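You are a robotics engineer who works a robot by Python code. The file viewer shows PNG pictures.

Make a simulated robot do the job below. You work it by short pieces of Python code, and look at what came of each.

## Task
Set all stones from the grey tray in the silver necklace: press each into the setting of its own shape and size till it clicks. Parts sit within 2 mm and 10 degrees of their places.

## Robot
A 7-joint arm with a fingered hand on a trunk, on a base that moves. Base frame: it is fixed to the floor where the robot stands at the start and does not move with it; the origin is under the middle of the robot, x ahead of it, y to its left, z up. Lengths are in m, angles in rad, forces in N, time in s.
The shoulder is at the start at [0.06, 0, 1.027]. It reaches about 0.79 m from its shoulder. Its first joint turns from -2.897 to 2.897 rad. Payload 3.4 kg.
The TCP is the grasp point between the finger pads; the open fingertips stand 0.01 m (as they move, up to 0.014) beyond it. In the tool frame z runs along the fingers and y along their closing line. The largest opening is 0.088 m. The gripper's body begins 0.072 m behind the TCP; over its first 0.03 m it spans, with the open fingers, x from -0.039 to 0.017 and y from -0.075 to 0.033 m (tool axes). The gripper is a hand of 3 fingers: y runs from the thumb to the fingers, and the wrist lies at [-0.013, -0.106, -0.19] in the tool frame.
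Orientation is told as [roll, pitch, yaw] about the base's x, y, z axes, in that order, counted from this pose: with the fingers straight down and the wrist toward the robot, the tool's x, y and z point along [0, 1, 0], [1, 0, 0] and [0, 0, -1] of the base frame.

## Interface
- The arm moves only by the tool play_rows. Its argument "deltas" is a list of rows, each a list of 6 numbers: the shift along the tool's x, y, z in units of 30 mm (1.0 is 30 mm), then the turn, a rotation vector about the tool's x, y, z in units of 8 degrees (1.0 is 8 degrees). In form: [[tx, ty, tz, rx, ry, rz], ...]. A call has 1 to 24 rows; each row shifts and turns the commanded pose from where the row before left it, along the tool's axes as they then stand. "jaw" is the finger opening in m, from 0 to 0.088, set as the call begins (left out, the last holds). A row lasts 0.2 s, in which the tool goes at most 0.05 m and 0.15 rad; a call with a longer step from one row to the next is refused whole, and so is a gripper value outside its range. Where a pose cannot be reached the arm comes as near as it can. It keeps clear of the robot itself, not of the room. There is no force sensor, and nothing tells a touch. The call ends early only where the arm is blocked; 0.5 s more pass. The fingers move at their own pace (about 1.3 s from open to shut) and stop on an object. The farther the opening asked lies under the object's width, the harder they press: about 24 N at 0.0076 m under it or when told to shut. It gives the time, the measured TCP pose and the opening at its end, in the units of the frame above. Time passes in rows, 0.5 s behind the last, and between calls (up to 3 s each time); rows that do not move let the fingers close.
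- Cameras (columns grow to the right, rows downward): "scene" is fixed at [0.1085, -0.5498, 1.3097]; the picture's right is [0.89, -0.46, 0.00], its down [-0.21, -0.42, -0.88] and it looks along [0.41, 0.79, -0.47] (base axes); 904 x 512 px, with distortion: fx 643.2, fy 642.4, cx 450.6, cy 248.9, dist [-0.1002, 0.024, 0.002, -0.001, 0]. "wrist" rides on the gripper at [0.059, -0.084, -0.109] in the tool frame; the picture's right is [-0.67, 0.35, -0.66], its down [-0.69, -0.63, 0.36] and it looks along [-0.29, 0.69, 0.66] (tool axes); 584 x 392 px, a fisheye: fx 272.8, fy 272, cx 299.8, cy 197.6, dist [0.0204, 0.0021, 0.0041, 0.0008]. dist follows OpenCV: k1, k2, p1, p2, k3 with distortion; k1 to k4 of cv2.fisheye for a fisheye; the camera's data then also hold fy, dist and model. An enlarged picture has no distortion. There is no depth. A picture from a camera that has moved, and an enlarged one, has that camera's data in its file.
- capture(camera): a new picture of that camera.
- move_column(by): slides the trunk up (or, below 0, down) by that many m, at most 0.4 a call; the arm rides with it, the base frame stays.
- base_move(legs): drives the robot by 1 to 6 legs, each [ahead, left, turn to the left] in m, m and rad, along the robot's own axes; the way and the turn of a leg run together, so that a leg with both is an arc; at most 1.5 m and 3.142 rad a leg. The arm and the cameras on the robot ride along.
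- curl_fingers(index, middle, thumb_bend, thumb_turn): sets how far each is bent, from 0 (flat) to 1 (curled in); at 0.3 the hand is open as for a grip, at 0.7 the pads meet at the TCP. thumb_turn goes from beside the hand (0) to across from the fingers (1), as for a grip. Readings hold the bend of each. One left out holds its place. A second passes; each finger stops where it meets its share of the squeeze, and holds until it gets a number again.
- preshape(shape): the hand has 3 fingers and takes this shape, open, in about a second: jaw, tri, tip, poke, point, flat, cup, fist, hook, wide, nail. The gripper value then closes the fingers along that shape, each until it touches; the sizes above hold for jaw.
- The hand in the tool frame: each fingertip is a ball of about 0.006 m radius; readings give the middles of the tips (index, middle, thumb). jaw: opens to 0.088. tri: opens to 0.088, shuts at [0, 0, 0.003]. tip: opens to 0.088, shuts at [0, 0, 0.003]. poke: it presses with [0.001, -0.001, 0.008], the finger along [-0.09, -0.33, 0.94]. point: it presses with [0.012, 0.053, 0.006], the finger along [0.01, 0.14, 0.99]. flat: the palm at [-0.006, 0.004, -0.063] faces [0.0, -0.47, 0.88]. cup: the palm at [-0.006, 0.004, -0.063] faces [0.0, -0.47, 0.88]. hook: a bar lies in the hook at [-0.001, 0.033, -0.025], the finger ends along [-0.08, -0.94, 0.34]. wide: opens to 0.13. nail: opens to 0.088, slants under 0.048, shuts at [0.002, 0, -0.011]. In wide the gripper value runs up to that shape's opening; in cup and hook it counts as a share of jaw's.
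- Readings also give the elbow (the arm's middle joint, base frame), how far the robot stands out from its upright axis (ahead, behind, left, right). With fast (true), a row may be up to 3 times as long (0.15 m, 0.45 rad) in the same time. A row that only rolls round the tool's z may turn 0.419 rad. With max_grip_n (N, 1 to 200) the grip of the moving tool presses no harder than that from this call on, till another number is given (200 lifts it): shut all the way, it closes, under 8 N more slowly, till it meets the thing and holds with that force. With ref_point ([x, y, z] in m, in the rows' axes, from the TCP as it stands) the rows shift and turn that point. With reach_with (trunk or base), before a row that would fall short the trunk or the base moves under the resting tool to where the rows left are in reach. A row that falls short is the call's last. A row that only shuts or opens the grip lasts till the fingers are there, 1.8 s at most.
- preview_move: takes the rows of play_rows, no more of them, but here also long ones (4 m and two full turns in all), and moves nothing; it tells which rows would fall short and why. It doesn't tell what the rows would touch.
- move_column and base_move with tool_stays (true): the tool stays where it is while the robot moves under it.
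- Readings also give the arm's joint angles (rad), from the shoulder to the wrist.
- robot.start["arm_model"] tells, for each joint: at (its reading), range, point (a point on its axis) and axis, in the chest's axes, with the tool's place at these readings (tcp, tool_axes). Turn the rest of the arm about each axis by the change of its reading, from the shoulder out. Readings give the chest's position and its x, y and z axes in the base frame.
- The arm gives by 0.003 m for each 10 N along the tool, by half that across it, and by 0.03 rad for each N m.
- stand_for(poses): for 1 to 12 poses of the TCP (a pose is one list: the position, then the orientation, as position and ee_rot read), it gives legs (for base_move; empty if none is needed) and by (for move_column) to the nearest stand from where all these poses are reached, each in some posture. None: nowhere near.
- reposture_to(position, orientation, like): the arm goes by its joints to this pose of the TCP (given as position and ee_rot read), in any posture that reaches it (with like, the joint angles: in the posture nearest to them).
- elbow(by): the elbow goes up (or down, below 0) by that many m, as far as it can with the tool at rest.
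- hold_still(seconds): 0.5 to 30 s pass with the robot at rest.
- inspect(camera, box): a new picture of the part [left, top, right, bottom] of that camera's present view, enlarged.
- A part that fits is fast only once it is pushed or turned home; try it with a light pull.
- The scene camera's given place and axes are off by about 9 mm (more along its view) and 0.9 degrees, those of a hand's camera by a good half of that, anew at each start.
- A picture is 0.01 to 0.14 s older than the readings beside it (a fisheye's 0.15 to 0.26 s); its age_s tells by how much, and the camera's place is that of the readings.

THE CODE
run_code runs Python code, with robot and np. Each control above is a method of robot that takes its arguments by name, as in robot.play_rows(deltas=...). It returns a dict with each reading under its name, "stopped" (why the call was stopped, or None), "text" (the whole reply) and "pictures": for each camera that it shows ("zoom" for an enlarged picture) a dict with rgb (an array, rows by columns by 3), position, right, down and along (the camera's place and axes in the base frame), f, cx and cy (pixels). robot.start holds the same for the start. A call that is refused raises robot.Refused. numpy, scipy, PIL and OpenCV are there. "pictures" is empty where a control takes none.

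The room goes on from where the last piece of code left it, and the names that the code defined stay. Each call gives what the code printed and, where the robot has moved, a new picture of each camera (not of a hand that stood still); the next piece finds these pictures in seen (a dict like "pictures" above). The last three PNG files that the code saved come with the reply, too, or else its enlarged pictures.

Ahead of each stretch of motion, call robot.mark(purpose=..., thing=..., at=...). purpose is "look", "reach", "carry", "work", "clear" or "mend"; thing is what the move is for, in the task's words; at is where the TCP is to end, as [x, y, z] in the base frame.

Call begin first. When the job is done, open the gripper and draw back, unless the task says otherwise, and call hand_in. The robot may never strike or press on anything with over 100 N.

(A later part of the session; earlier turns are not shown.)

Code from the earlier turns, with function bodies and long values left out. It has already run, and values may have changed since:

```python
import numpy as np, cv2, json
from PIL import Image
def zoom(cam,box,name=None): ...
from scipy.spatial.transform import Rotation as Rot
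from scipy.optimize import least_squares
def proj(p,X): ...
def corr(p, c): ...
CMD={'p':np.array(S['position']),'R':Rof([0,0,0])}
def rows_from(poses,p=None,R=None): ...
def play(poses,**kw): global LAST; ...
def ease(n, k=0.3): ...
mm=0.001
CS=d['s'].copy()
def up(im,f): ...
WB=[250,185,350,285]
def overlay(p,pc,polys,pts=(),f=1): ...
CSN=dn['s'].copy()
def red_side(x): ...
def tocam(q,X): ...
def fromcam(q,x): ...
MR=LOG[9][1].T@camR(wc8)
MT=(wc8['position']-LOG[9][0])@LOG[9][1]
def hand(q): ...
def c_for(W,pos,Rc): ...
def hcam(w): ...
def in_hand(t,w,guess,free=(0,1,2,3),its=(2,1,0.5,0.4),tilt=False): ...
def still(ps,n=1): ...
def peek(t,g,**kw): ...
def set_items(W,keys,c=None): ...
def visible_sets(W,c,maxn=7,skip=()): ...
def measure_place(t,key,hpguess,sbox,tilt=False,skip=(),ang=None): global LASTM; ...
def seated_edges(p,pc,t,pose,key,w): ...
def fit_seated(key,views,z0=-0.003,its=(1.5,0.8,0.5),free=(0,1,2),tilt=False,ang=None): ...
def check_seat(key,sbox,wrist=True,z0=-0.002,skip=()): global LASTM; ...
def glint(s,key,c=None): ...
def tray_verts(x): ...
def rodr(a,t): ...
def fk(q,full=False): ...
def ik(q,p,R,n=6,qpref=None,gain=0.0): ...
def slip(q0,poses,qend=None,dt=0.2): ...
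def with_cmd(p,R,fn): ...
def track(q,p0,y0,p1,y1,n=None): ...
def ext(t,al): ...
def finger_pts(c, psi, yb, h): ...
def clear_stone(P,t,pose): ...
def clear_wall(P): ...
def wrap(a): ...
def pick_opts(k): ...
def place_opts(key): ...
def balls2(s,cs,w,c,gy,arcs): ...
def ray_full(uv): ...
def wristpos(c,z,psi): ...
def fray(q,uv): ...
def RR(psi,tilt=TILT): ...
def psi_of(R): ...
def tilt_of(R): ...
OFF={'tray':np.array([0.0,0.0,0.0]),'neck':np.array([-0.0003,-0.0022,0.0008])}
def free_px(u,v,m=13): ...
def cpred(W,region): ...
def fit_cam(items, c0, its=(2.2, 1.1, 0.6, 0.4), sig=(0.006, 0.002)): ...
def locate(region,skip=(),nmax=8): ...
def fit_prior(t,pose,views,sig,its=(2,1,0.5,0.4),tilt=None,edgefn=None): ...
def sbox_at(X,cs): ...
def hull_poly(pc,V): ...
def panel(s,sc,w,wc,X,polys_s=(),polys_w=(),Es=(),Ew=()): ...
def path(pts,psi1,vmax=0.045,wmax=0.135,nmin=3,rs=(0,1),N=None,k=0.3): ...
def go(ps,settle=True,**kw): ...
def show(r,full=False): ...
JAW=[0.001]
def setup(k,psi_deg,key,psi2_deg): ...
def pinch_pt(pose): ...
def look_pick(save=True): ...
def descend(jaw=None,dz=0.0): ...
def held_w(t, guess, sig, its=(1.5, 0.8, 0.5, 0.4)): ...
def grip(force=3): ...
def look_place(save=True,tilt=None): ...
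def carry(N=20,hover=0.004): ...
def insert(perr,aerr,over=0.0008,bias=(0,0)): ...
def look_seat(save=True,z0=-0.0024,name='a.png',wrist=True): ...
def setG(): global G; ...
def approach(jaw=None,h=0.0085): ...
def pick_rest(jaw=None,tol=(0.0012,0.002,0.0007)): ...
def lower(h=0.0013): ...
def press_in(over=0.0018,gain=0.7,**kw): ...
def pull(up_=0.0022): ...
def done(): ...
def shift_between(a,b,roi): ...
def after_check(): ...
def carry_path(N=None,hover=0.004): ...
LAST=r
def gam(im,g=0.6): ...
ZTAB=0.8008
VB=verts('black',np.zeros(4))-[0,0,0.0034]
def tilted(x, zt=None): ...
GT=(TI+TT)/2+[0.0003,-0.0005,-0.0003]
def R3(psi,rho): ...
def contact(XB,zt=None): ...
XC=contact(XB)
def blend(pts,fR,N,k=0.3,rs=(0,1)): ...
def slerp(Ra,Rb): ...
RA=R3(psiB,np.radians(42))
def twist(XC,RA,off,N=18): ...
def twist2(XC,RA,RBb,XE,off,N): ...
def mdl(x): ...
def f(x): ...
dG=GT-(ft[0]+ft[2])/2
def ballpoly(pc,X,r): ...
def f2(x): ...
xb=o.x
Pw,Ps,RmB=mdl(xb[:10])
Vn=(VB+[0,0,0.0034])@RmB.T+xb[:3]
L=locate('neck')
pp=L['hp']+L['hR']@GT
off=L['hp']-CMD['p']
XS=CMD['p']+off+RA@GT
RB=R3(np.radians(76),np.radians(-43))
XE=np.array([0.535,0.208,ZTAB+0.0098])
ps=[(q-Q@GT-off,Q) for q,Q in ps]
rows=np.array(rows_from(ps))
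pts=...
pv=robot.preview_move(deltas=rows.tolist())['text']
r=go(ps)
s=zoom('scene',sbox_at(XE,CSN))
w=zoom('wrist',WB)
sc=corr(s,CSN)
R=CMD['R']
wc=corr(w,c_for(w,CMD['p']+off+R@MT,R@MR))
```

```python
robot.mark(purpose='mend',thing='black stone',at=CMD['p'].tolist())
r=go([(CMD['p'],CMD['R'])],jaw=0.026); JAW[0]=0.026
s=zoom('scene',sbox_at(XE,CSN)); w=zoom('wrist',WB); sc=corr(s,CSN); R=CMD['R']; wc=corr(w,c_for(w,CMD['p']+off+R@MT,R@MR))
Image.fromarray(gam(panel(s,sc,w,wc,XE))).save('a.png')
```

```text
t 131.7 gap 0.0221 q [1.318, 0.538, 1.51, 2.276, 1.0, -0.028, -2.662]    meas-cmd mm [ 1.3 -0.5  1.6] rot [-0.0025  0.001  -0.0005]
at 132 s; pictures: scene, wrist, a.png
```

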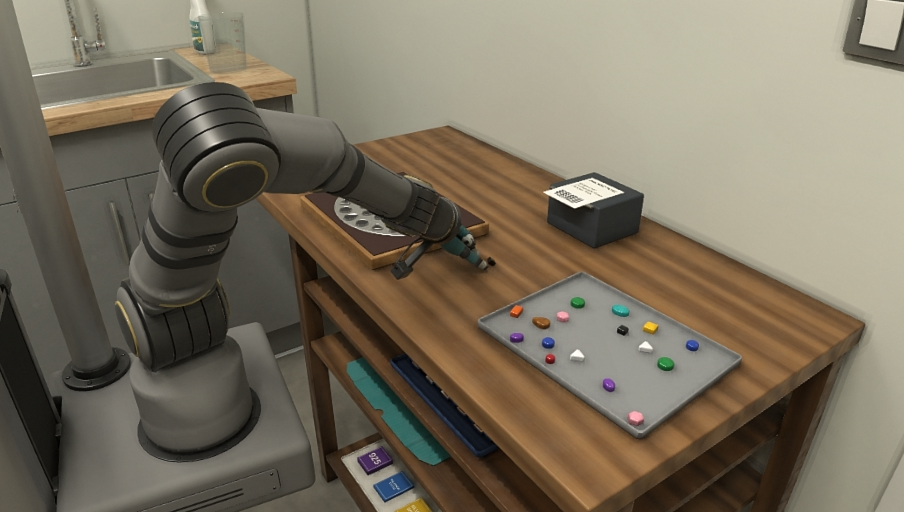

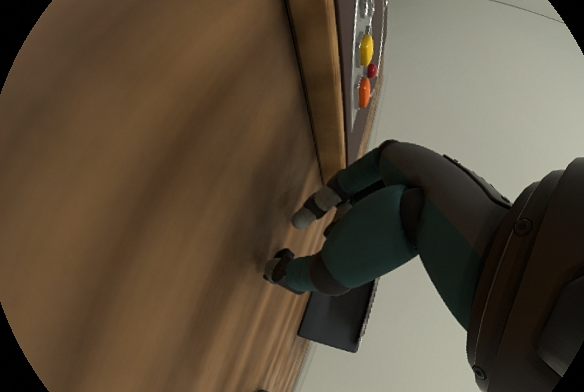

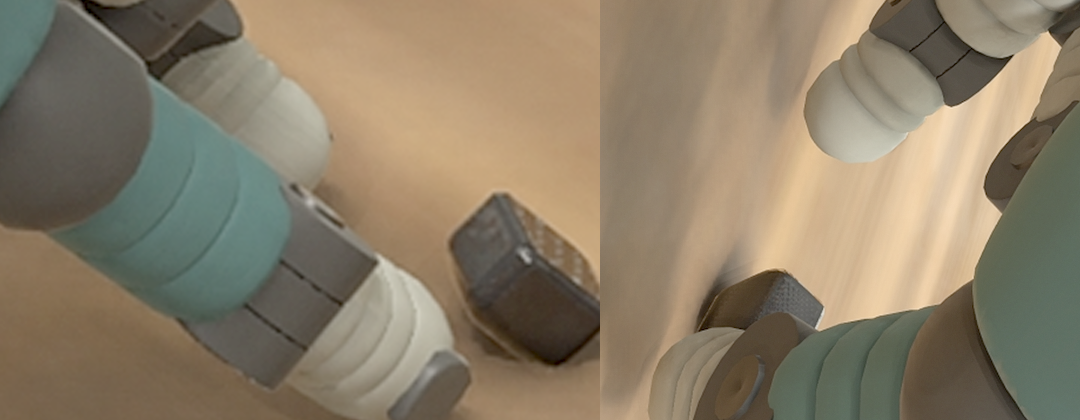

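```python
s=zoom('scene',[470,245,515,275]); s2=zoom('scene',[600,315,645,345]); w=zoom('wrist',[262,232,312,282])
print(s['rgb'].shape,w['rgb'].shape)
Image.fromarray(gam(s['rgb'],0.5)).save('a.png'); Image.fromarray(gam(s2['rgb'],0.5)).save('b.png'); Image.fromarray(gam(w['rgb'],0.45)).save('c.png')
```

```text
(513, 904, 3) (584, 584, 3)
at 132 s; pictures: a.png, b.png, c.png
```

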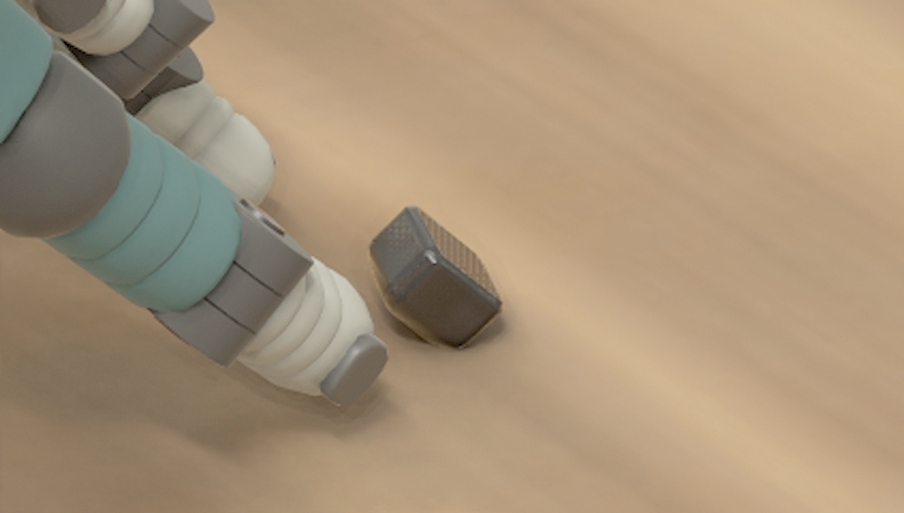

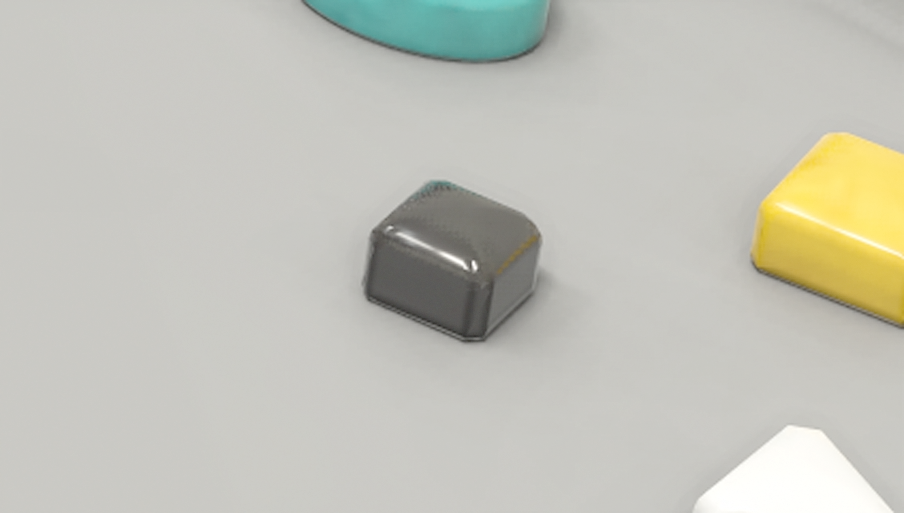

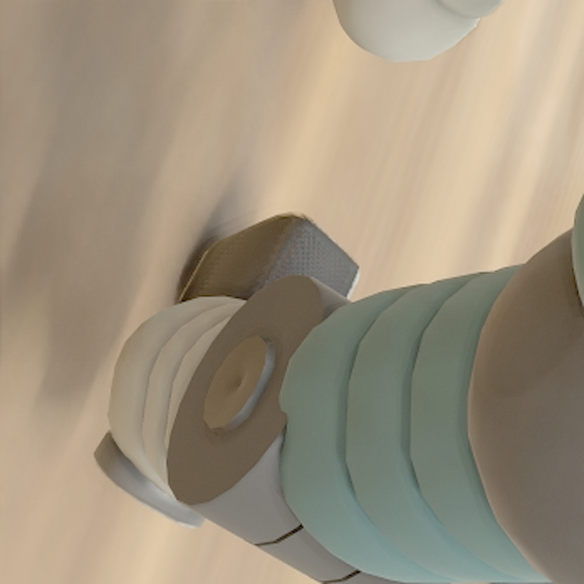

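```python
sc=corr(s,CSN); R=CMD['R']; rd=np.array(LAST['position']); 
hp=rd+np.array([-0.0020,-0.0009,-0.0004]); wc=corr(w,c_for(w,hp+R@MT,R@MR))
A,b,hc,h1,e=5.92,4.98,0.96,5.9,4.85
PS=np.array([[-b,-b,0],[-b,b,0],[b,b,0],[-A,-e,hc],[-A,e,hc],[-A,e,h1],[-A,-e,h1],[-e,A,hc],[e,A,hc],[e,A,h1],[-e,A,h1]])*mm
US=np.array([[415,207],[436,256],[500,301],[407,210],[425,255],[390,283],[372,245],[431,266],[496,310],[462,344],[398,297]],float)
PW=np.array([[-A,-e,h1],[-A,-e,hc]])*mm; UW=np.array([[303,222],[356,266]],float)
def f3(x):
    Rm=Rot.from_euler('ZYZ',x[3:6]).as_matrix(); low=(np.array([A*mm,0,5.7*mm])@Rm.T+x[:3])[2]
    return np.r_[(proj(sc,PS@Rm.T+x[:3])+[4,1.6]-US).ravel()/2.5,(proj(wc,PW@Rm.T+x[:3])-UW).ravel()/15,(low-ZTAB)/0.0005]
o=least_squares(f3,np.r_[0.556,0.2,0.809,np.radians([166,135,0])],x_scale=[.001]*3+[.1]*3); xb=o.x; print(xb,np.degrees(xb[3:]),o.cost,f3(xb).round(1))
RmB=Rot.from_euler('ZYZ',xb[3:6]).as_matrix(); Vn=(VB+[0,0,0.0034])@RmB.T+xb[:3]
ft=np.array(LAST['fingertips']); Bn=[hp+R@(ft[i]+dG) for i in (0,2)]
Image.fromarray(gam(np.hstack([overlay(s,sc,[Vn[:8],Vn[8:16]]+[ballpoly(sc,b_,0.006) for b_ in Bn],[]),overlay(w,wc,[Vn[:8],Vn[8:16]]+[ballpoly(wc,b_,0.006) for b_ in Bn],[])[:513]]),0.5)).save('a.png')
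```

```text
[0.5575 0.2035 0.8082 2.8326 2.4112 0.0018] [162.2978 138.1501   0.1024] 10.563982355201665 [ 0.3  0.4 -0.5 -1.2  0.4  0.6 -1.3  0.  -1.2 -0.4  0.2  1.4  0.2 -1.1  0.1 -0.7 -0.1  0.9  0.9  0.2  0.7 -0.1  1.9  1.1  1.4  0.8 -1.5]
at 132 s; pictures: a.png
```

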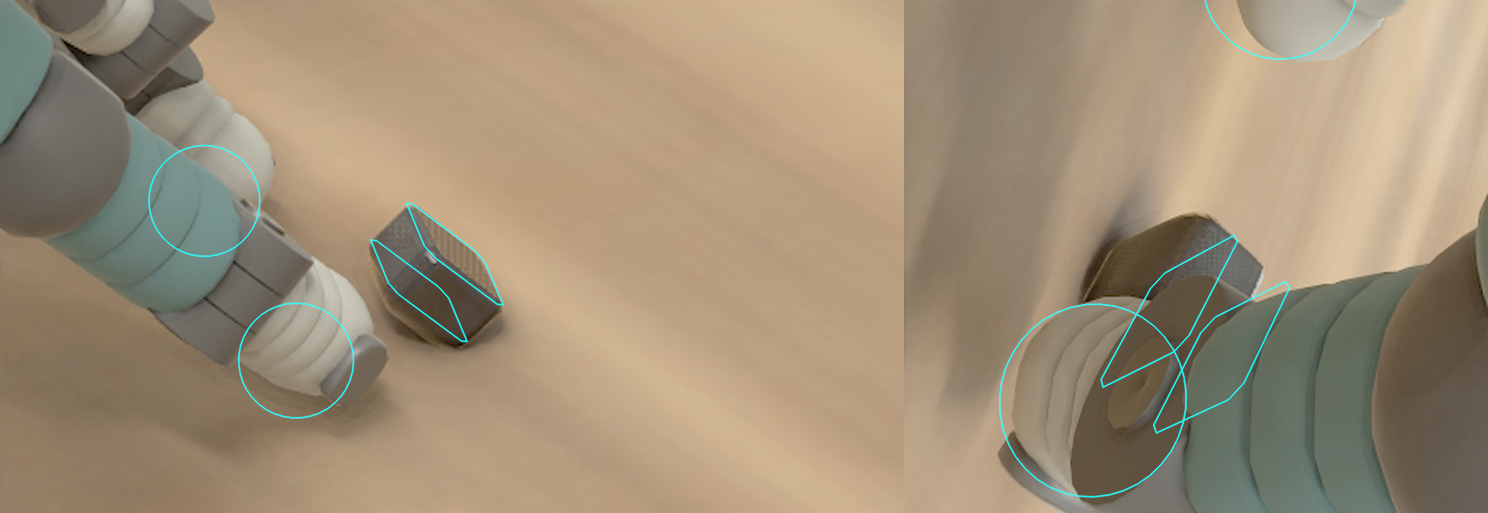

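```python
UB=np.array([[220,163],[320,340]],float)
def f4(x):
    Rm=Rot.from_euler('ZYZ',x[3:6]).as_matrix(); low=(np.array([A*mm,0,5.7*mm])@Rm.T+x[:3])[2]
    h_=hp+x[6:9]; wc_=corr(w,c_for(w,h_+R@MT,R@MR)); B=np.array([h_+R@(ft[i]+dG) for i in (0,2)])
    return np.r_[(proj(sc,PS@Rm.T+x[:3])+[4,1.6]-US).ravel()/2.5,(proj(wc_,PW@Rm.T+x[:3])-UW).ravel()/5,(low-ZTAB)/0.0005,(proj(sc,B)+[4,1.6]-UB).ravel()/7,x[6:9]/0.004]
o=least_squares(f4,np.r_[xb,0,0,0],x_scale=[.001]*3+[.1]*3+[.001]*3); x=o.x; print(x,np.degrees(x[3:6]),o.cost,f4(x).round(1))
xb=x[:6]; hpn=hp+x[6:9]; print('hand-CMD',((hpn-CMD['p'])*1000).round(1),'pinch height',(hpn+R@GT)[2]-ZTAB)
RmB=Rot.from_euler('ZYZ',xb[3:6]).as_matrix(); Vn=(VB+[0,0,0.0034])@RmB.T+xb[:3]; wc=corr(w,c_for(w,hpn+R@MT,R@MR)); Bn=[hpn+R@(ft[i]+dG) for i in (0,2)]
Image.fromarray(gam(np.hstack([overlay(s,sc,[Vn[:8],Vn[8:16]]+[ballpoly(sc,b_,0.006) for b_ in Bn],[]),overlay(w,wc,[Vn[:8],Vn[8:16]]+[ballpoly(wc,b_,0.006) for b_ in Bn],[])[:513]]),0.5)).save('a.png')
s3=zoom('scene',[370,215,520,300]); Image.fromarray(gam(s3['rgb'])).save('b.png')
cam=hpn+R@np.array([0.059,-0.084,-0.109]); print('cam',cam)
```

```text
[ 0.5569  0.2025  0.8089  2.8202  2.4052 -0.0186  0.0017 -0.0006  0.0026] [161.5861 137.8066  -1.0651] 10.584786222087098 [ 0.3 -0.  -0.4 -1.1  0.3  0.6 -1.3 -0.3 -1.  -0.3  0.2  1.3  0.1 -1.6  0.2 -0.6 -0.2  1.   0.7  0.2  0.7 -0.1  0.1  0.4 -1.3 -0.1 -0.1  0.7  2.5 -0.3 -0.1
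  0.4 -0.2  0.6]
hand-CMD [ 1.1 -2.1  3.8] pinch height 0.01106674996860757
cam [0.4015 0.1549 0.8555]
at 132 s; pictures: a.png, b.png
```

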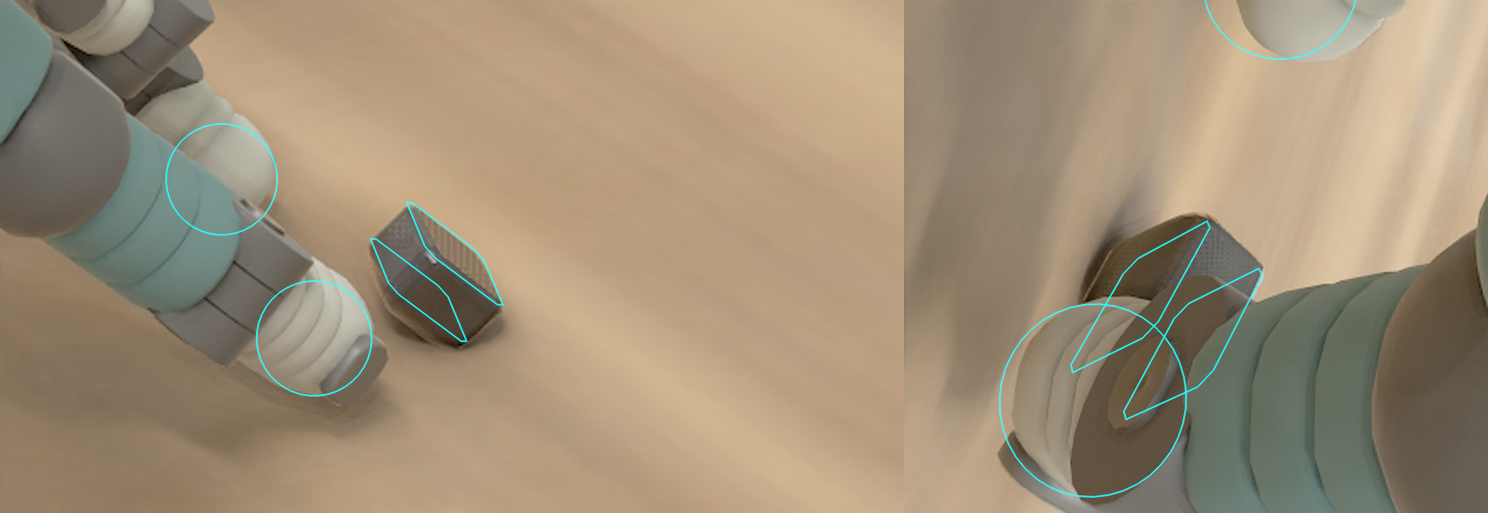

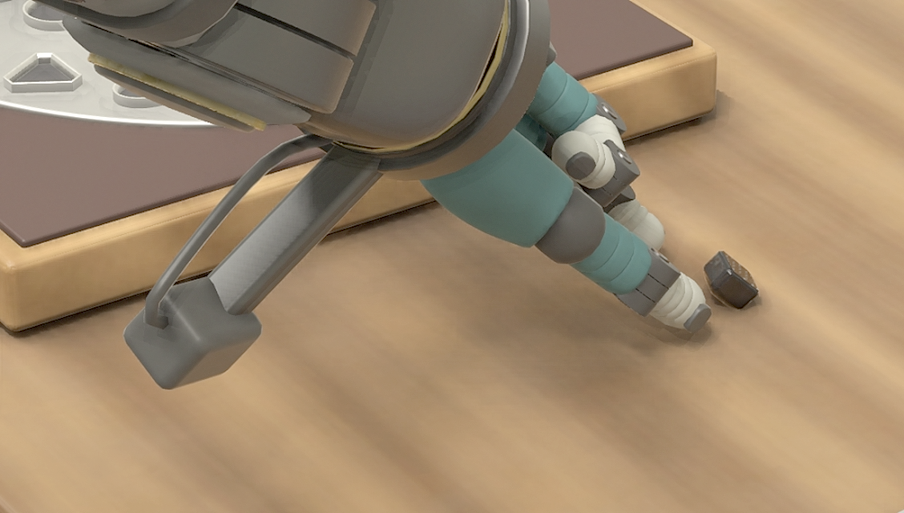

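```python
off=hpn-CMD['p']; RC=R3(np.radians(72),np.radians(-50)); XC3=xb[:3]+RmB@np.array([-2.4,0,3.2])*mm; X0=hpn+CMD['R']@GT
tg=XC3+[0,0,0.0018]; print(X0,tg)
ps=blend([X0,X0*0.5+tg*0.5+[0,0,0.002],tg],slerp(CMD['R'],RC),6); ps=[(q-Q@GT-off,Q) for q,Q in ps]
pv=robot.preview_move(deltas=rows_from(ps))['text']; print(pv[:200]); assert pv.startswith('every row')
robot.mark(purpose='mend',thing='black stone',at=ps[-1][0].tolist())
r=go(ps)
s=zoom('scene',[470,245,515,275]); w=zoom('wrist',[262,215,322,275]); sc=corr(s,CSN); R=CMD['R']; hp=CMD['p']+off; wc=corr(w,c_for(w,hp+R@MT,R@MR))
ft=np.array(LAST['fingertips']); Bn=[hp+R@(ft[i]+dG) for i in (0,2)]
Image.fromarray(gam(np.hstack([overlay(s,sc,[ballpoly(sc,b_,0.006) for b_ in Bn],[]),overlay(w,wc,[Vn[:8],Vn[8:16]],[])[:513]]),0.5)).save('a.png')
Image.fromarray(up(gam(w['rgb'],0.5),2)).save('b.png')
```

```text
[0.5374 0.208  0.8119] [0.5532 0.2037 0.81  ]
every row is in reach
fingertips at the last pose, as now bent (base frame): [[0.559, 0.223, 0.81], [0.526, 0.211, 0.845], [0.547, 0.186, 0.811]]
t 133.8 gap 0.0221 q [1.265, 0.756, 1.527, 2.306, 0.752, -0.321, -2.588]    meas-cmd mm [ 0.3 -0.1  3.6] rot [-0.0033  0.002   0.0044]
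at 134 s; pictures: scene, wrist, a.png, b.png
```

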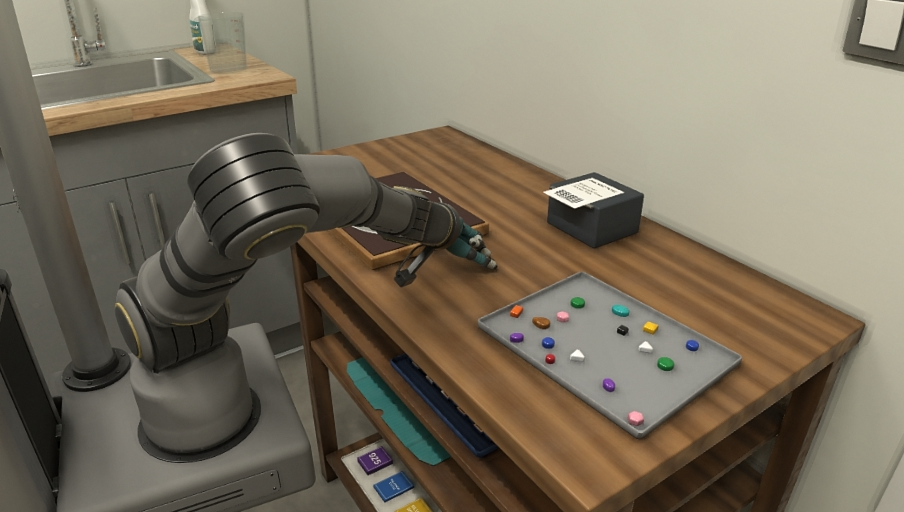

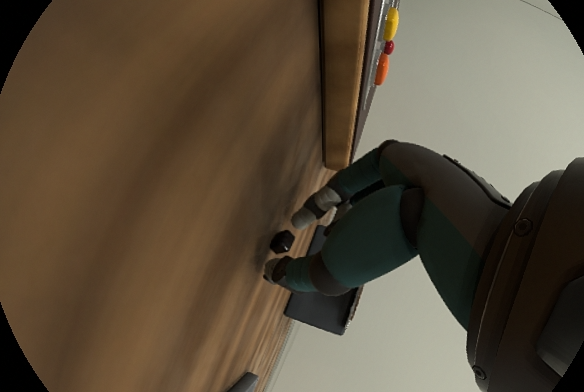

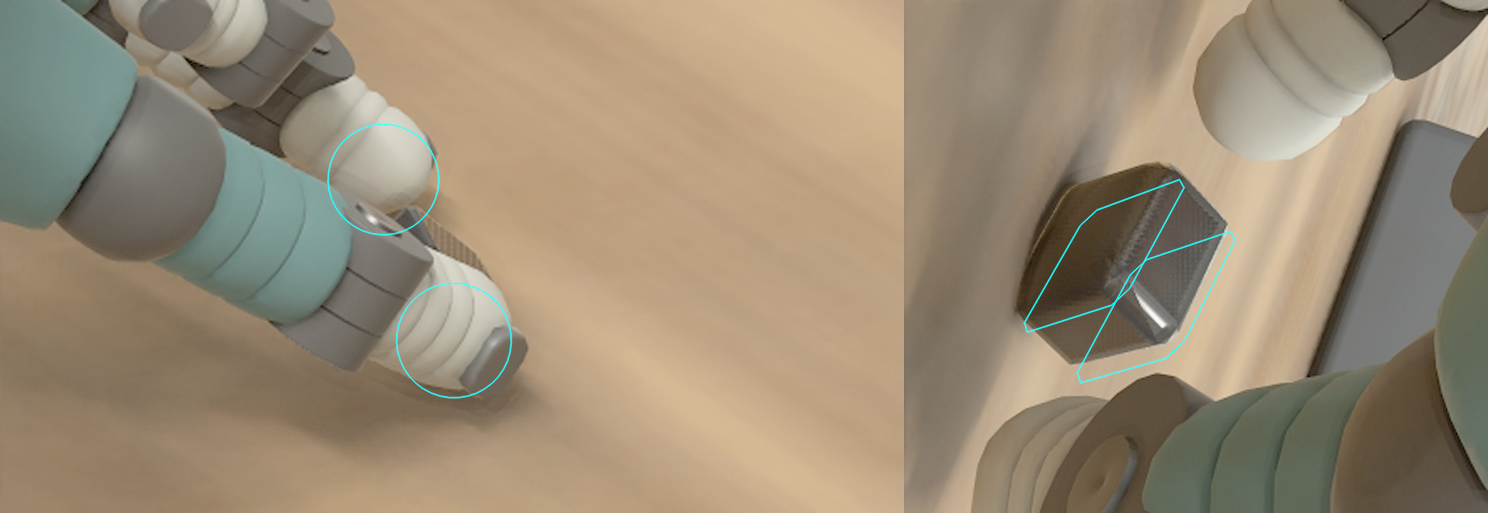

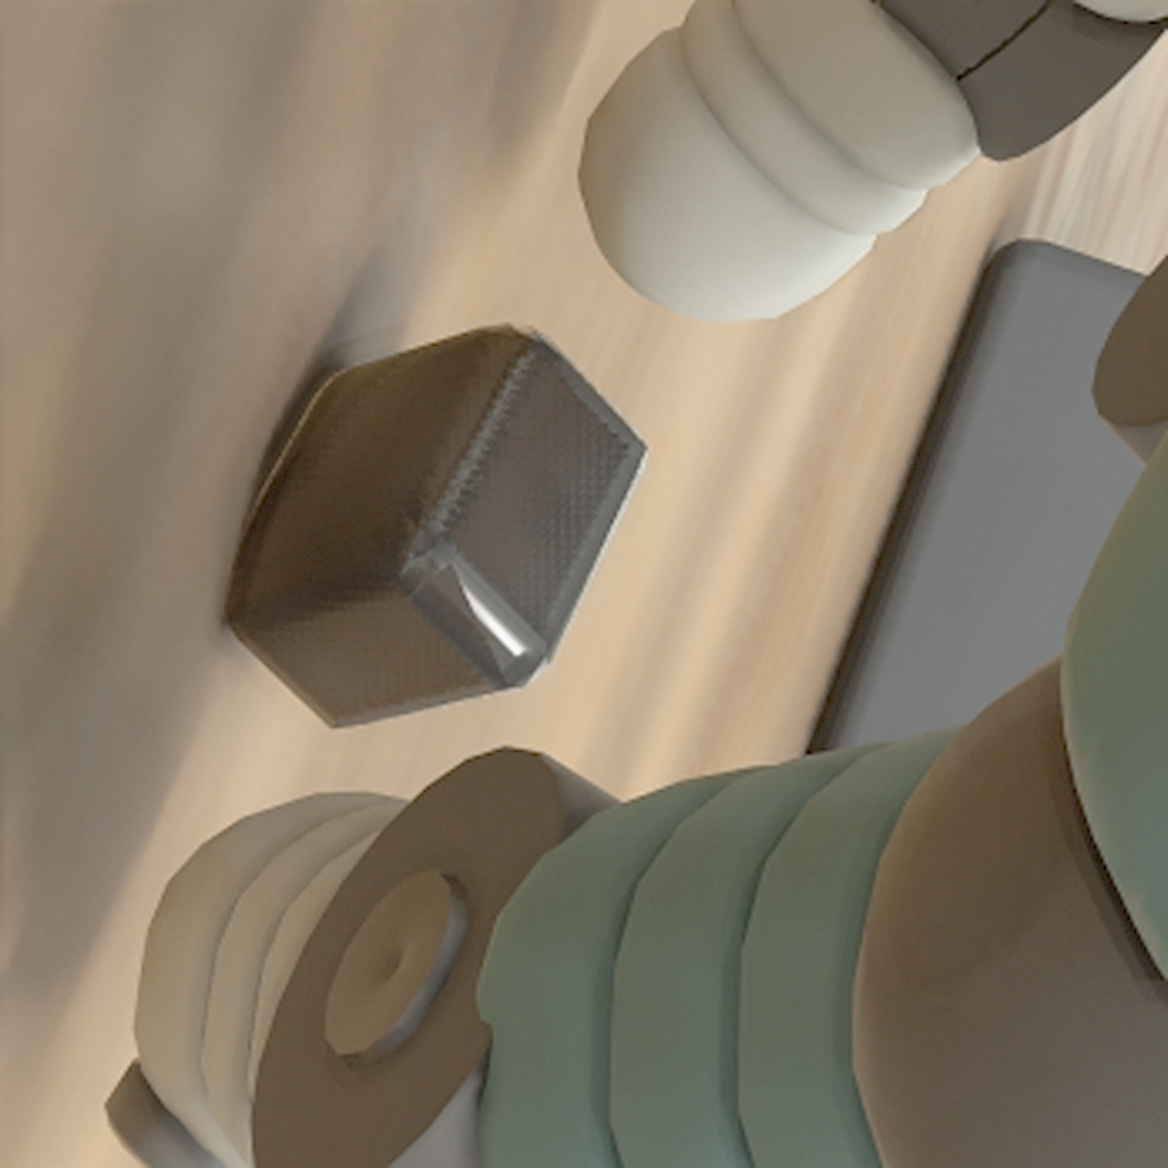

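```python
PW=np.array([[-A,-e,hc],[-A,-e,h1],[-A,e,hc],[-A,e,h1],[-e,A,hc],[-e,A,h1],[e,A,h1],[e,A,hc]])*mm
UW=np.array([[640,448],[535,338],[545,648],[443,545],[512,680],[405,592],[232,618],[335,720]])/2.0
UB=np.array([[378,160],[455,335]],float)
def f5(x):
    h_=hp+x[:3]; wc_=corr(w,c_for(w,h_+R@MT,R@MR)); B=np.array([h_+R@(ft[i]+dG) for i in (0,2)])
    return np.r_[(proj(wc_,PW@RmB.T+xb[:3])-UW).ravel()/4,(proj(sc,B)+[4,1.6]-UB).ravel()/7,x[:3]/0.003]
o=least_squares(f5,np.zeros(3),x_scale=.001); print(o.x,o.cost,f5(o.x).round(1)); hpn=hp+o.x
pp=hpn+R@GT; print('pinch in stone frame',((pp-xb[:3])@RmB*1000).round(2),'height',pp[2]-ZTAB)
XC3=xb[:3]+RmB@np.array([-2.4,0,3.2])*mm; err=XC3-pp; print('err',(err*1000).round(2)); assert np.linalg.norm(err)<0.006
p0=CMD['p'].copy(); off=hpn-p0; robot.mark(purpose='mend',thing='black stone',at=(p0+err).tolist())
go([(p0+err*0.55,R),(p0+err,R)])
s=zoom('scene',[470,245,515,275]); w=zoom('wrist',[262,215,322,275]); sc=corr(s,CSN); hp=CMD['p']+off; wc=corr(w,c_for(w,hp+R@MT,R@MR))
ft=np.array(LAST['fingertips']); Bn=[hp+R@(ft[i]+dG) for i in (0,2)]
Pq=PW@RmB.T+xb[:3]
Image.fromarray(gam(np.hstack([overlay(s,sc,[ballpoly(sc,b_,0.006) for b_ in Bn],[]),overlay(w,wc,[Pq[[0,1,3,2]],Pq[4:]],[])[:513]]),0.5)).save('a.png')
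```

```text
[-0.0008 -0.001   0.0007] 15.771360317183193 [-0.1 -1.3  1.9  1.1 -1.4 -0.6 -0.4  0.7 -1.3 -0.9  0.2 -1.5  0.5  2.3 -0.8  0.6  0.9  3.   0.   1.  -0.3 -0.3  0.2]
pinch in stone frame [-4.45  1.13  1.71] height 0.009855127160022903
err [ 0.85  0.95 -2.47]
t 135.1 gap 0.0221 q [1.25, 0.77, 1.511, 2.302, 0.738, -0.332, -2.587]    meas-cmd mm [0.4 0.1 0.5] rot [-0.0033  0.002   0.0044]
at 135 s; pictures: scene, wrist, a.png
```

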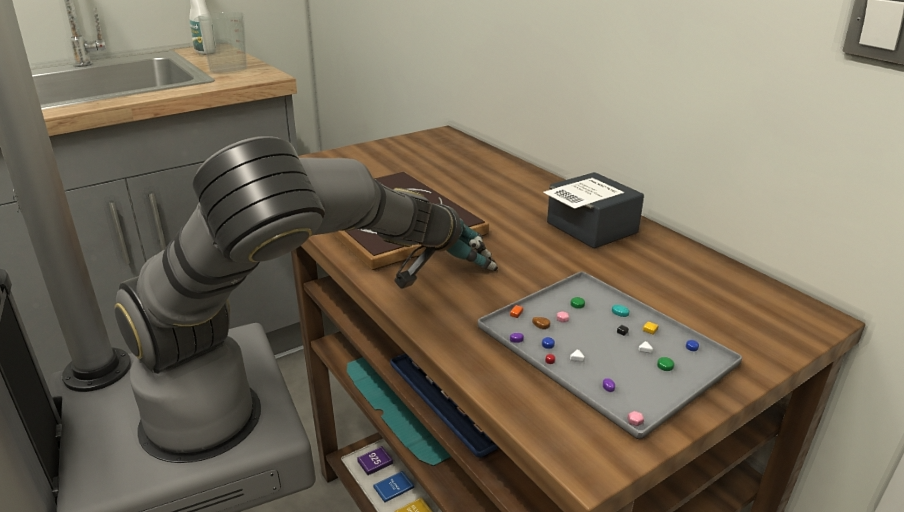

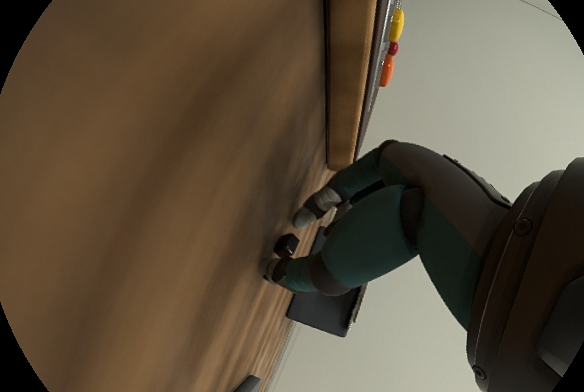

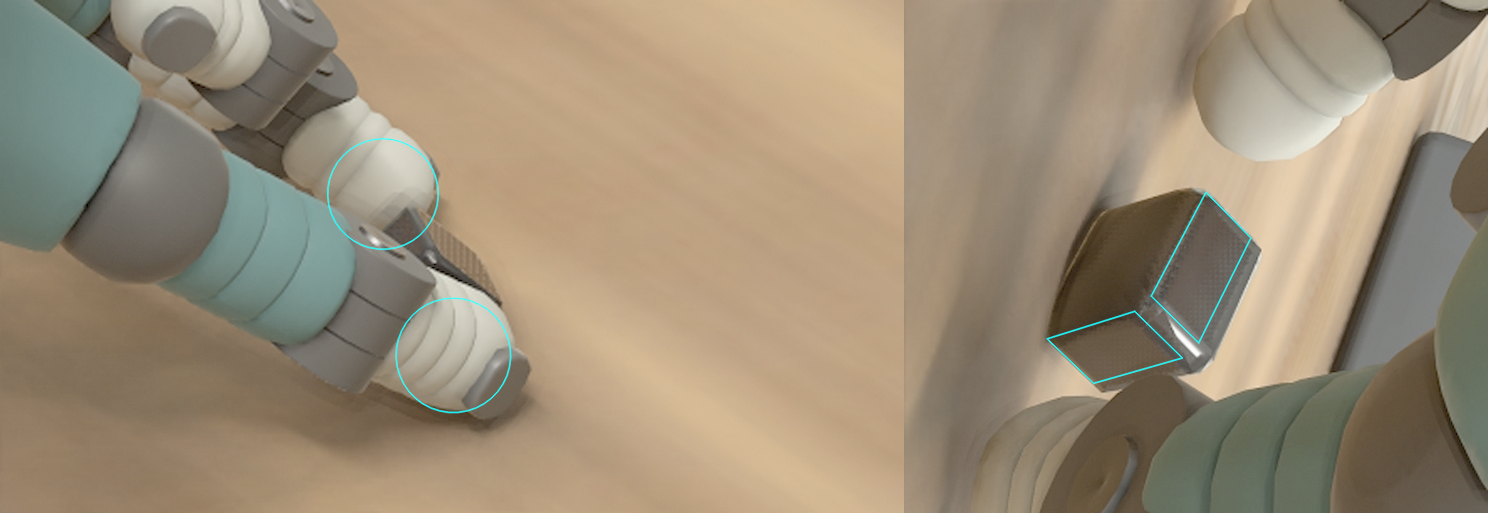

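```python
r=play([(CMD['p'],CMD['R'])],jaw=0.0,max_grip_n=3); JAW[0]=0; print(r['fingertips'])
s=zoom('scene',[470,245,515,275]); w=zoom('wrist',[262,215,322,275]); wgrip=w; sc=corr(s,CSN); wc=corr(w,c_for(w,hp+R@MT,R@MR))
Image.fromarray(gam(np.hstack([s['rgb'],overlay(w,wc,[Pq[[0,1,3,2]],Pq[4:]],[])[:513]]),0.5)).save('a.png')
XS=CMD['p']+off+RC@GT; RD=R3(np.radians(-16),np.radians(54)); XE=np.array([0.545,0.232,ZTAB+0.0125]); off2=np.array([-0.0012,-0.002,0.0024])
N=24; sN=ease(N,0.2)
ps=blend([XS,XS+[0,0,0.016],XS*0.5+XE*0.5+[0,-0.008,0.016],XE+[0,0,0.012],XE],slerp(RC,RD),N,rs=(0.12,0.97),k=0.15); ps=[(q-Q@GT-(off*(1-t_)+off2*t_),Q) for (q,Q),t_ in zip(ps,sN)]
rows=np.array(rows_from(ps)); print('turn',(np.linalg.norm(rows[:,3:],axis=1).max()*np.radians(8)).round(3))
pts=np.array([[0.002,0.011,0.004],[0.002,-0.010,0.003],[0.003,0.03,-0.004],[0.004,0.045,-0.02],[-0.012,0.045,-0.025],[-0.012,0.02,-0.02],[0,-0.03,-0.004],[0,-0.045,-0.025],[0.059,-0.084,-0.109],[-0.039,0,-0.072]])
for p,Q in ps[::2]+ps[-1:]:
    P=p+off+pts@Q.T; onb=P[:,1]>0.284+(P[:,0]-0.517)*0.134-0.009
    print(((P[:,2]-ZTAB-0.02*onb)*1000).round(0))
print(robot.preview_move(deltas=rows.tolist())['text'][:100]); print('top',np.degrees(np.arccos((RD@RC.T@RmB[:,2])[2])))
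```

```text
t 136.6 gap 0.0042 q [1.25, 0.77, 1.513, 2.304, 0.738, -0.332, -2.587]    meas-cmd mm [0.2 0.2 0.7] rot [-0.0033  0.002   0.0044]
[[0.0011, 0.0094, 0.0038], [-0.0081, -0.0012, -0.0434], [-0.0002, -0.011, 0.0026]]
turn 0.128
[ 8.  8. 12. 21. 37. 34. 14. 28. 37. 88.]
[10. 11. 14. 24. 39. 36. 17. 30. 39. 90.]
[15. 15. 21. 32. 47. 42. 20. 33. 46. 97.]
[ 21.  18.  30.  45.  58.  50.  20.  34.  59. 103.]
[ 25.  20.  37.  55.  66.  54.  21.  35.  73. 104.]
[ 27.  21.  41.  61.  69.  55.  20.  34.  86. 101.]
[28. 21. 43. 63. 67. 53. 20. 34. 99. 93.]
[ 28.  21.  42.  62.  62.  49.  20.  33. 110.  81.]
[ 26.  21.  38.  57.  53.  42.  20.  33. 119.  67.]
[ 23.  20.  33.  48.  41.  33.  20.  33. 126.  51.]
[ 18.  17.  25.  36.  27.  23.  19.  32. 129.  33.]
[ 15.  16.  21.  31.  21.  18.  18.  30. 128.  27.]
[ 15.  15.  20.  30.  20.  18.  18.  30. 127.  26.]
every row is in reach
fingertips at the last pose, as now bent (base frame): [[0.555, 0.231, 0.813],
top 33.80839871485711
at 137 s; pictures: scene, wrist, a.png
```

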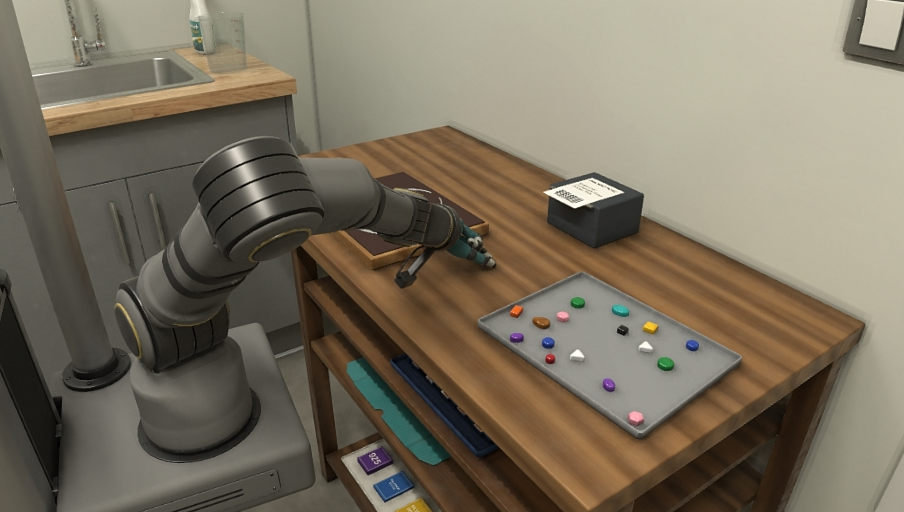

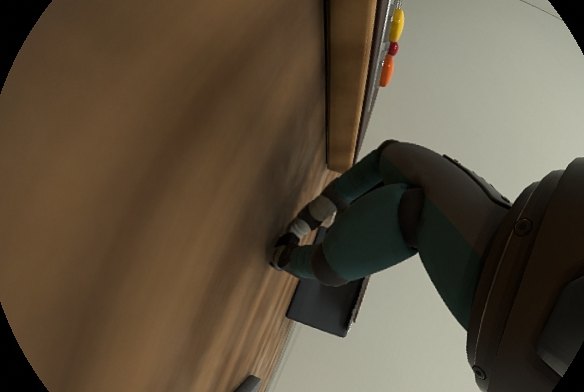

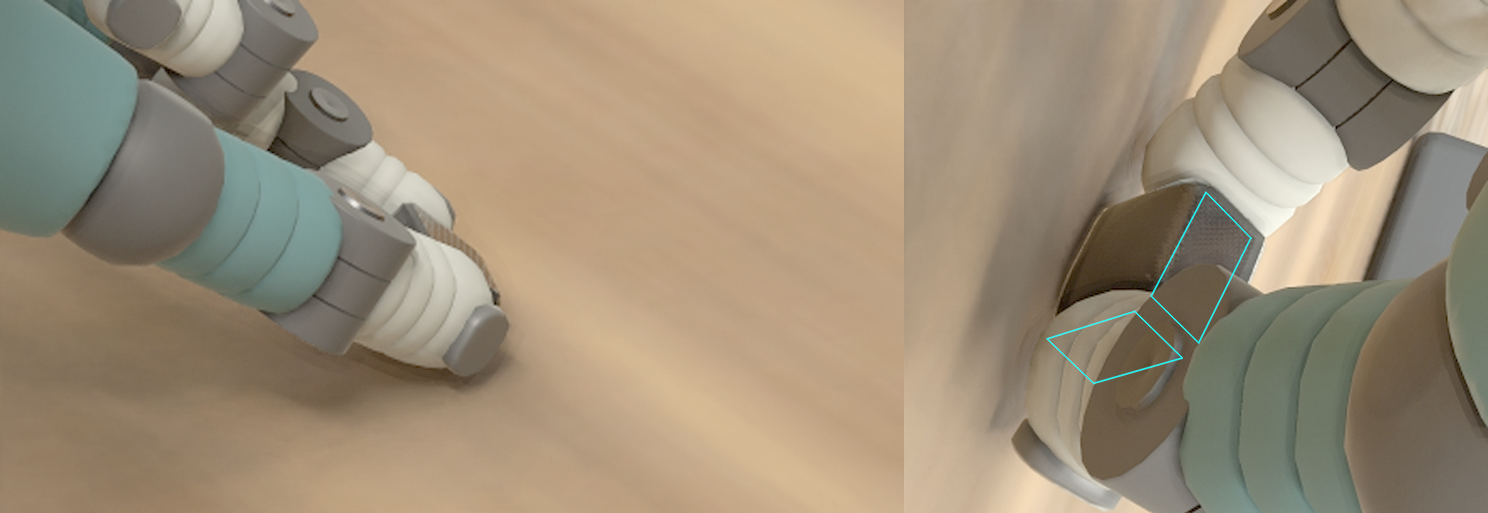

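```python
robot.mark(purpose='mend',thing='black stone',at=ps[-1][0].tolist())
r=go(ps); OFF['neck_old']=OFF['neck'].copy()
L=locate('neck'); pp=L['hp']+L['hR']@GT; print('pinch',pp,'height',pp[2]-ZTAB)
s=zoom('scene',sbox_at(XE,CSN)); w=zoom('wrist',[262,215,322,275]); sc=corr(s,CSN); wc=corr(w,L['c'])
Image.fromarray(gam(np.hstack([s['rgb'],w['rgb'][:513],wgrip['rgb'][:513]]),0.5)).save('a.png')
```

```text
t 141.7 gap 0.0072 q [1.349, 1.452, 1.604, 2.276, 1.014, -0.569, -1.21]    meas-cmd mm [ 0.6 -2.   2.7] rot [ 0.0005 -0.005  -0.0027]
   locate neck [('orangeR', 32), ('yellowR', 32), ('redR', 34), ('pinkR', 48), ('purpleR', 58), ('blackR', 50)] cost 11 hand-CMD [-0.8 -2.2  1.8] rot [-3. -6. -3.]
pinch [0.5455 0.2318 0.8127] height 0.011907614779627096
at 142 s; pictures: scene, wrist
```

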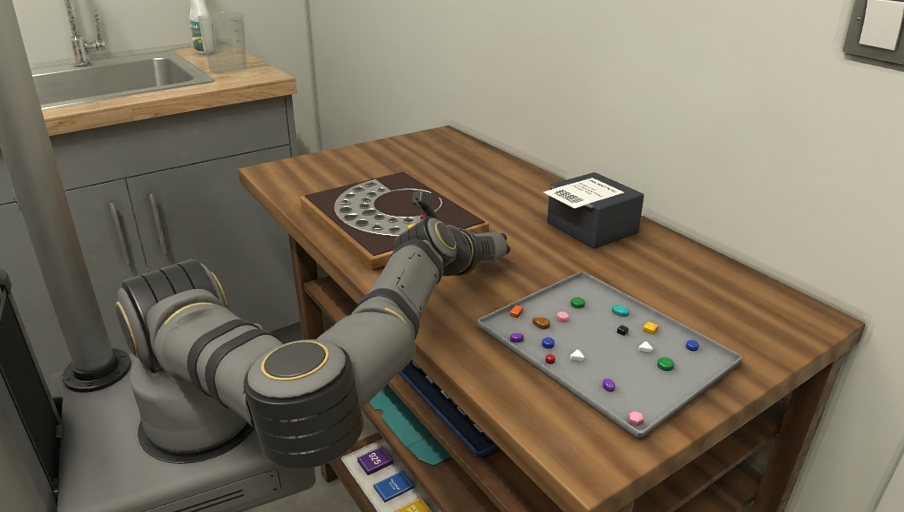

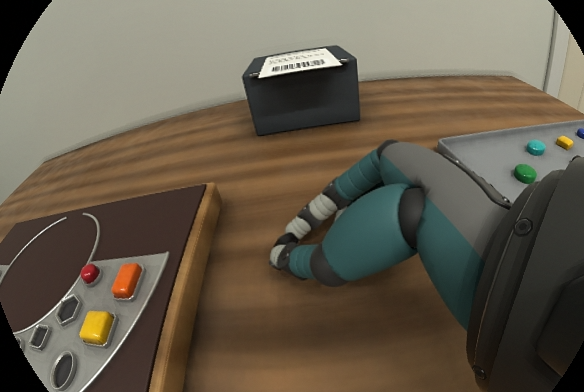

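```python
print({k:LAST[k] for k in ('elbow','chest position','fingertips','trunk travel left (down, up)')}); print('wrist',L['hp']+L['hR']@np.array([-0.013,-0.106,-0.19]))
Image.fromarray(gam(np.hstack([w['rgb'],wgrip['rgb']]),0.5)).save('a.png')
Image.fromarray(gam(s['rgb'],0.5)).save('b.png')
```

```text
{'elbow': [0.1856, -0.1268, 0.9262], 'chest position': [0.0346, 0.1201, 0.896], 'fingertips': [[0.0011, 0.0094, 0.0038], [-0.0074, -0.0039, -0.0436], [0.0012, -0.0112, 0.0033]], 'trunk travel left (down, up)': [-0.371, 0.219]}
wrist [0.3965 0.1027 0.9144]
at 142 s; pictures: a.png, b.png
```

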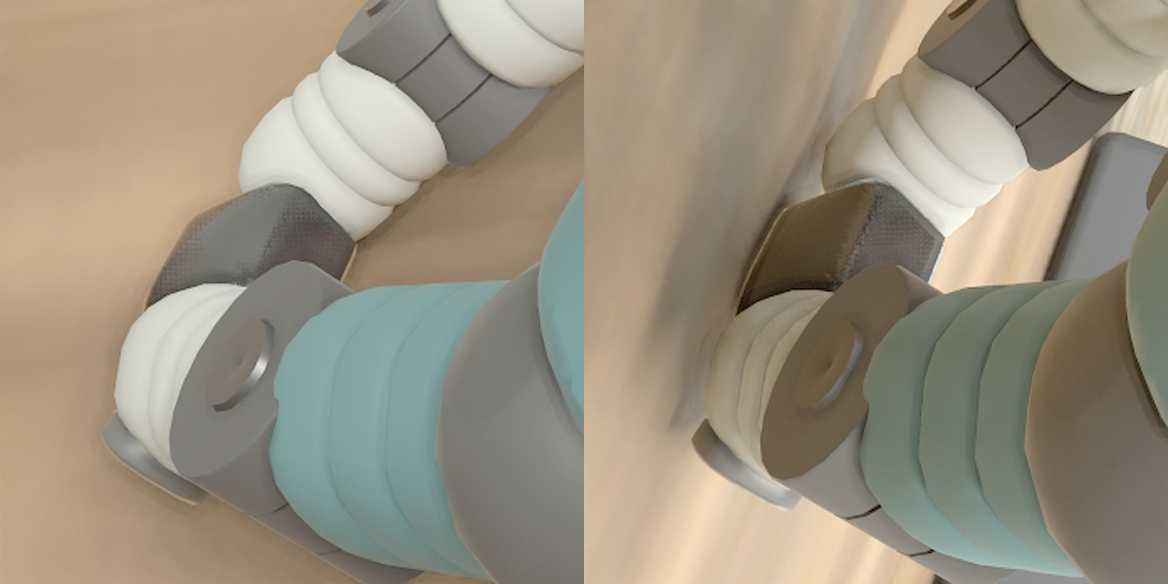

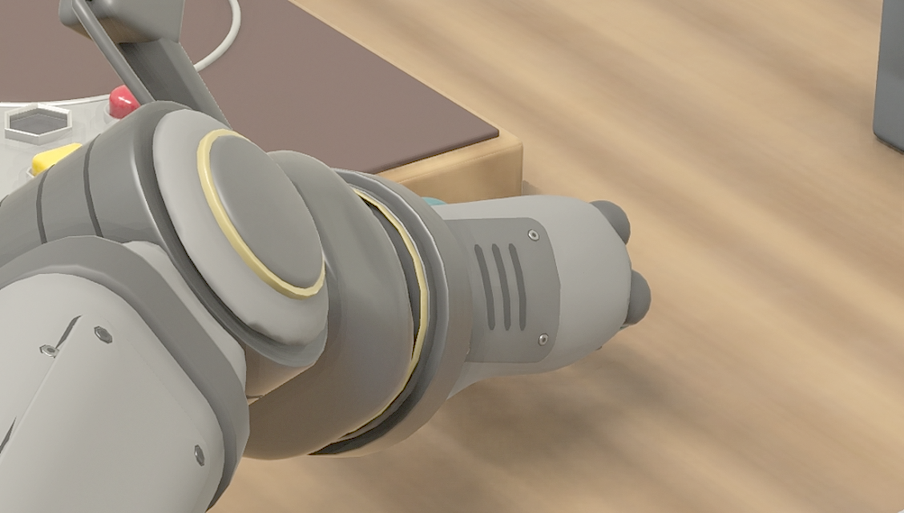

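```python
p0=CMD['p'].copy(); R=CMD['R']; dl=np.array([0,0,-0.0048]); robot.mark(purpose='mend',thing='black stone',at=(p0+dl).tolist())
go([(p0+dl*0.4,R),(p0+dl*0.8,R),(p0+dl,R)]); print(LAST['elbow'])
L=locate('neck'); pp=L['hp']+L['hR']@GT; print('pinch',pp,'height',pp[2]-ZTAB)
w0=zoom('wrist',[262,215,322,275])
if pp[2]-ZTAB<0.008:
    play([(CMD['p'],R)],jaw=0.020); JAW[0]=0.02
w=zoom('wrist',[262,215,322,275])
Image.fromarray(gam(np.hstack([w0['rgb'],w['rgb']]),0.5)).save('a.png')
```

```text
t 143.7 gap 0.0063 q [1.347, 1.461, 1.592, 2.276, 0.995, -0.567, -1.204]    meas-cmd mm [ 0.9 -0.6  4.3] rot [ 0.0025 -0.003   0.0013]
[0.1865, -0.1244, 0.9243]
   locate neck [('orangeR', 32), ('yellowR', 32), ('redR', 34), ('pinkR', 48)] cost 6 hand-CMD [-1.  -1.7  2. ] rot [-3. -3. -3.]
pinch [0.5452 0.2323 0.808 ] height 0.007245001618209734
t 145.1 gap 0.0181 q [1.347, 1.461, 1.592, 2.276, 0.995, -0.567, -1.204]    meas-cmd mm [ 0.9 -0.6  4.3] rot [ 0.0025 -0.003   0.0013]
at 145 s; pictures: scene, wrist, a.png
```

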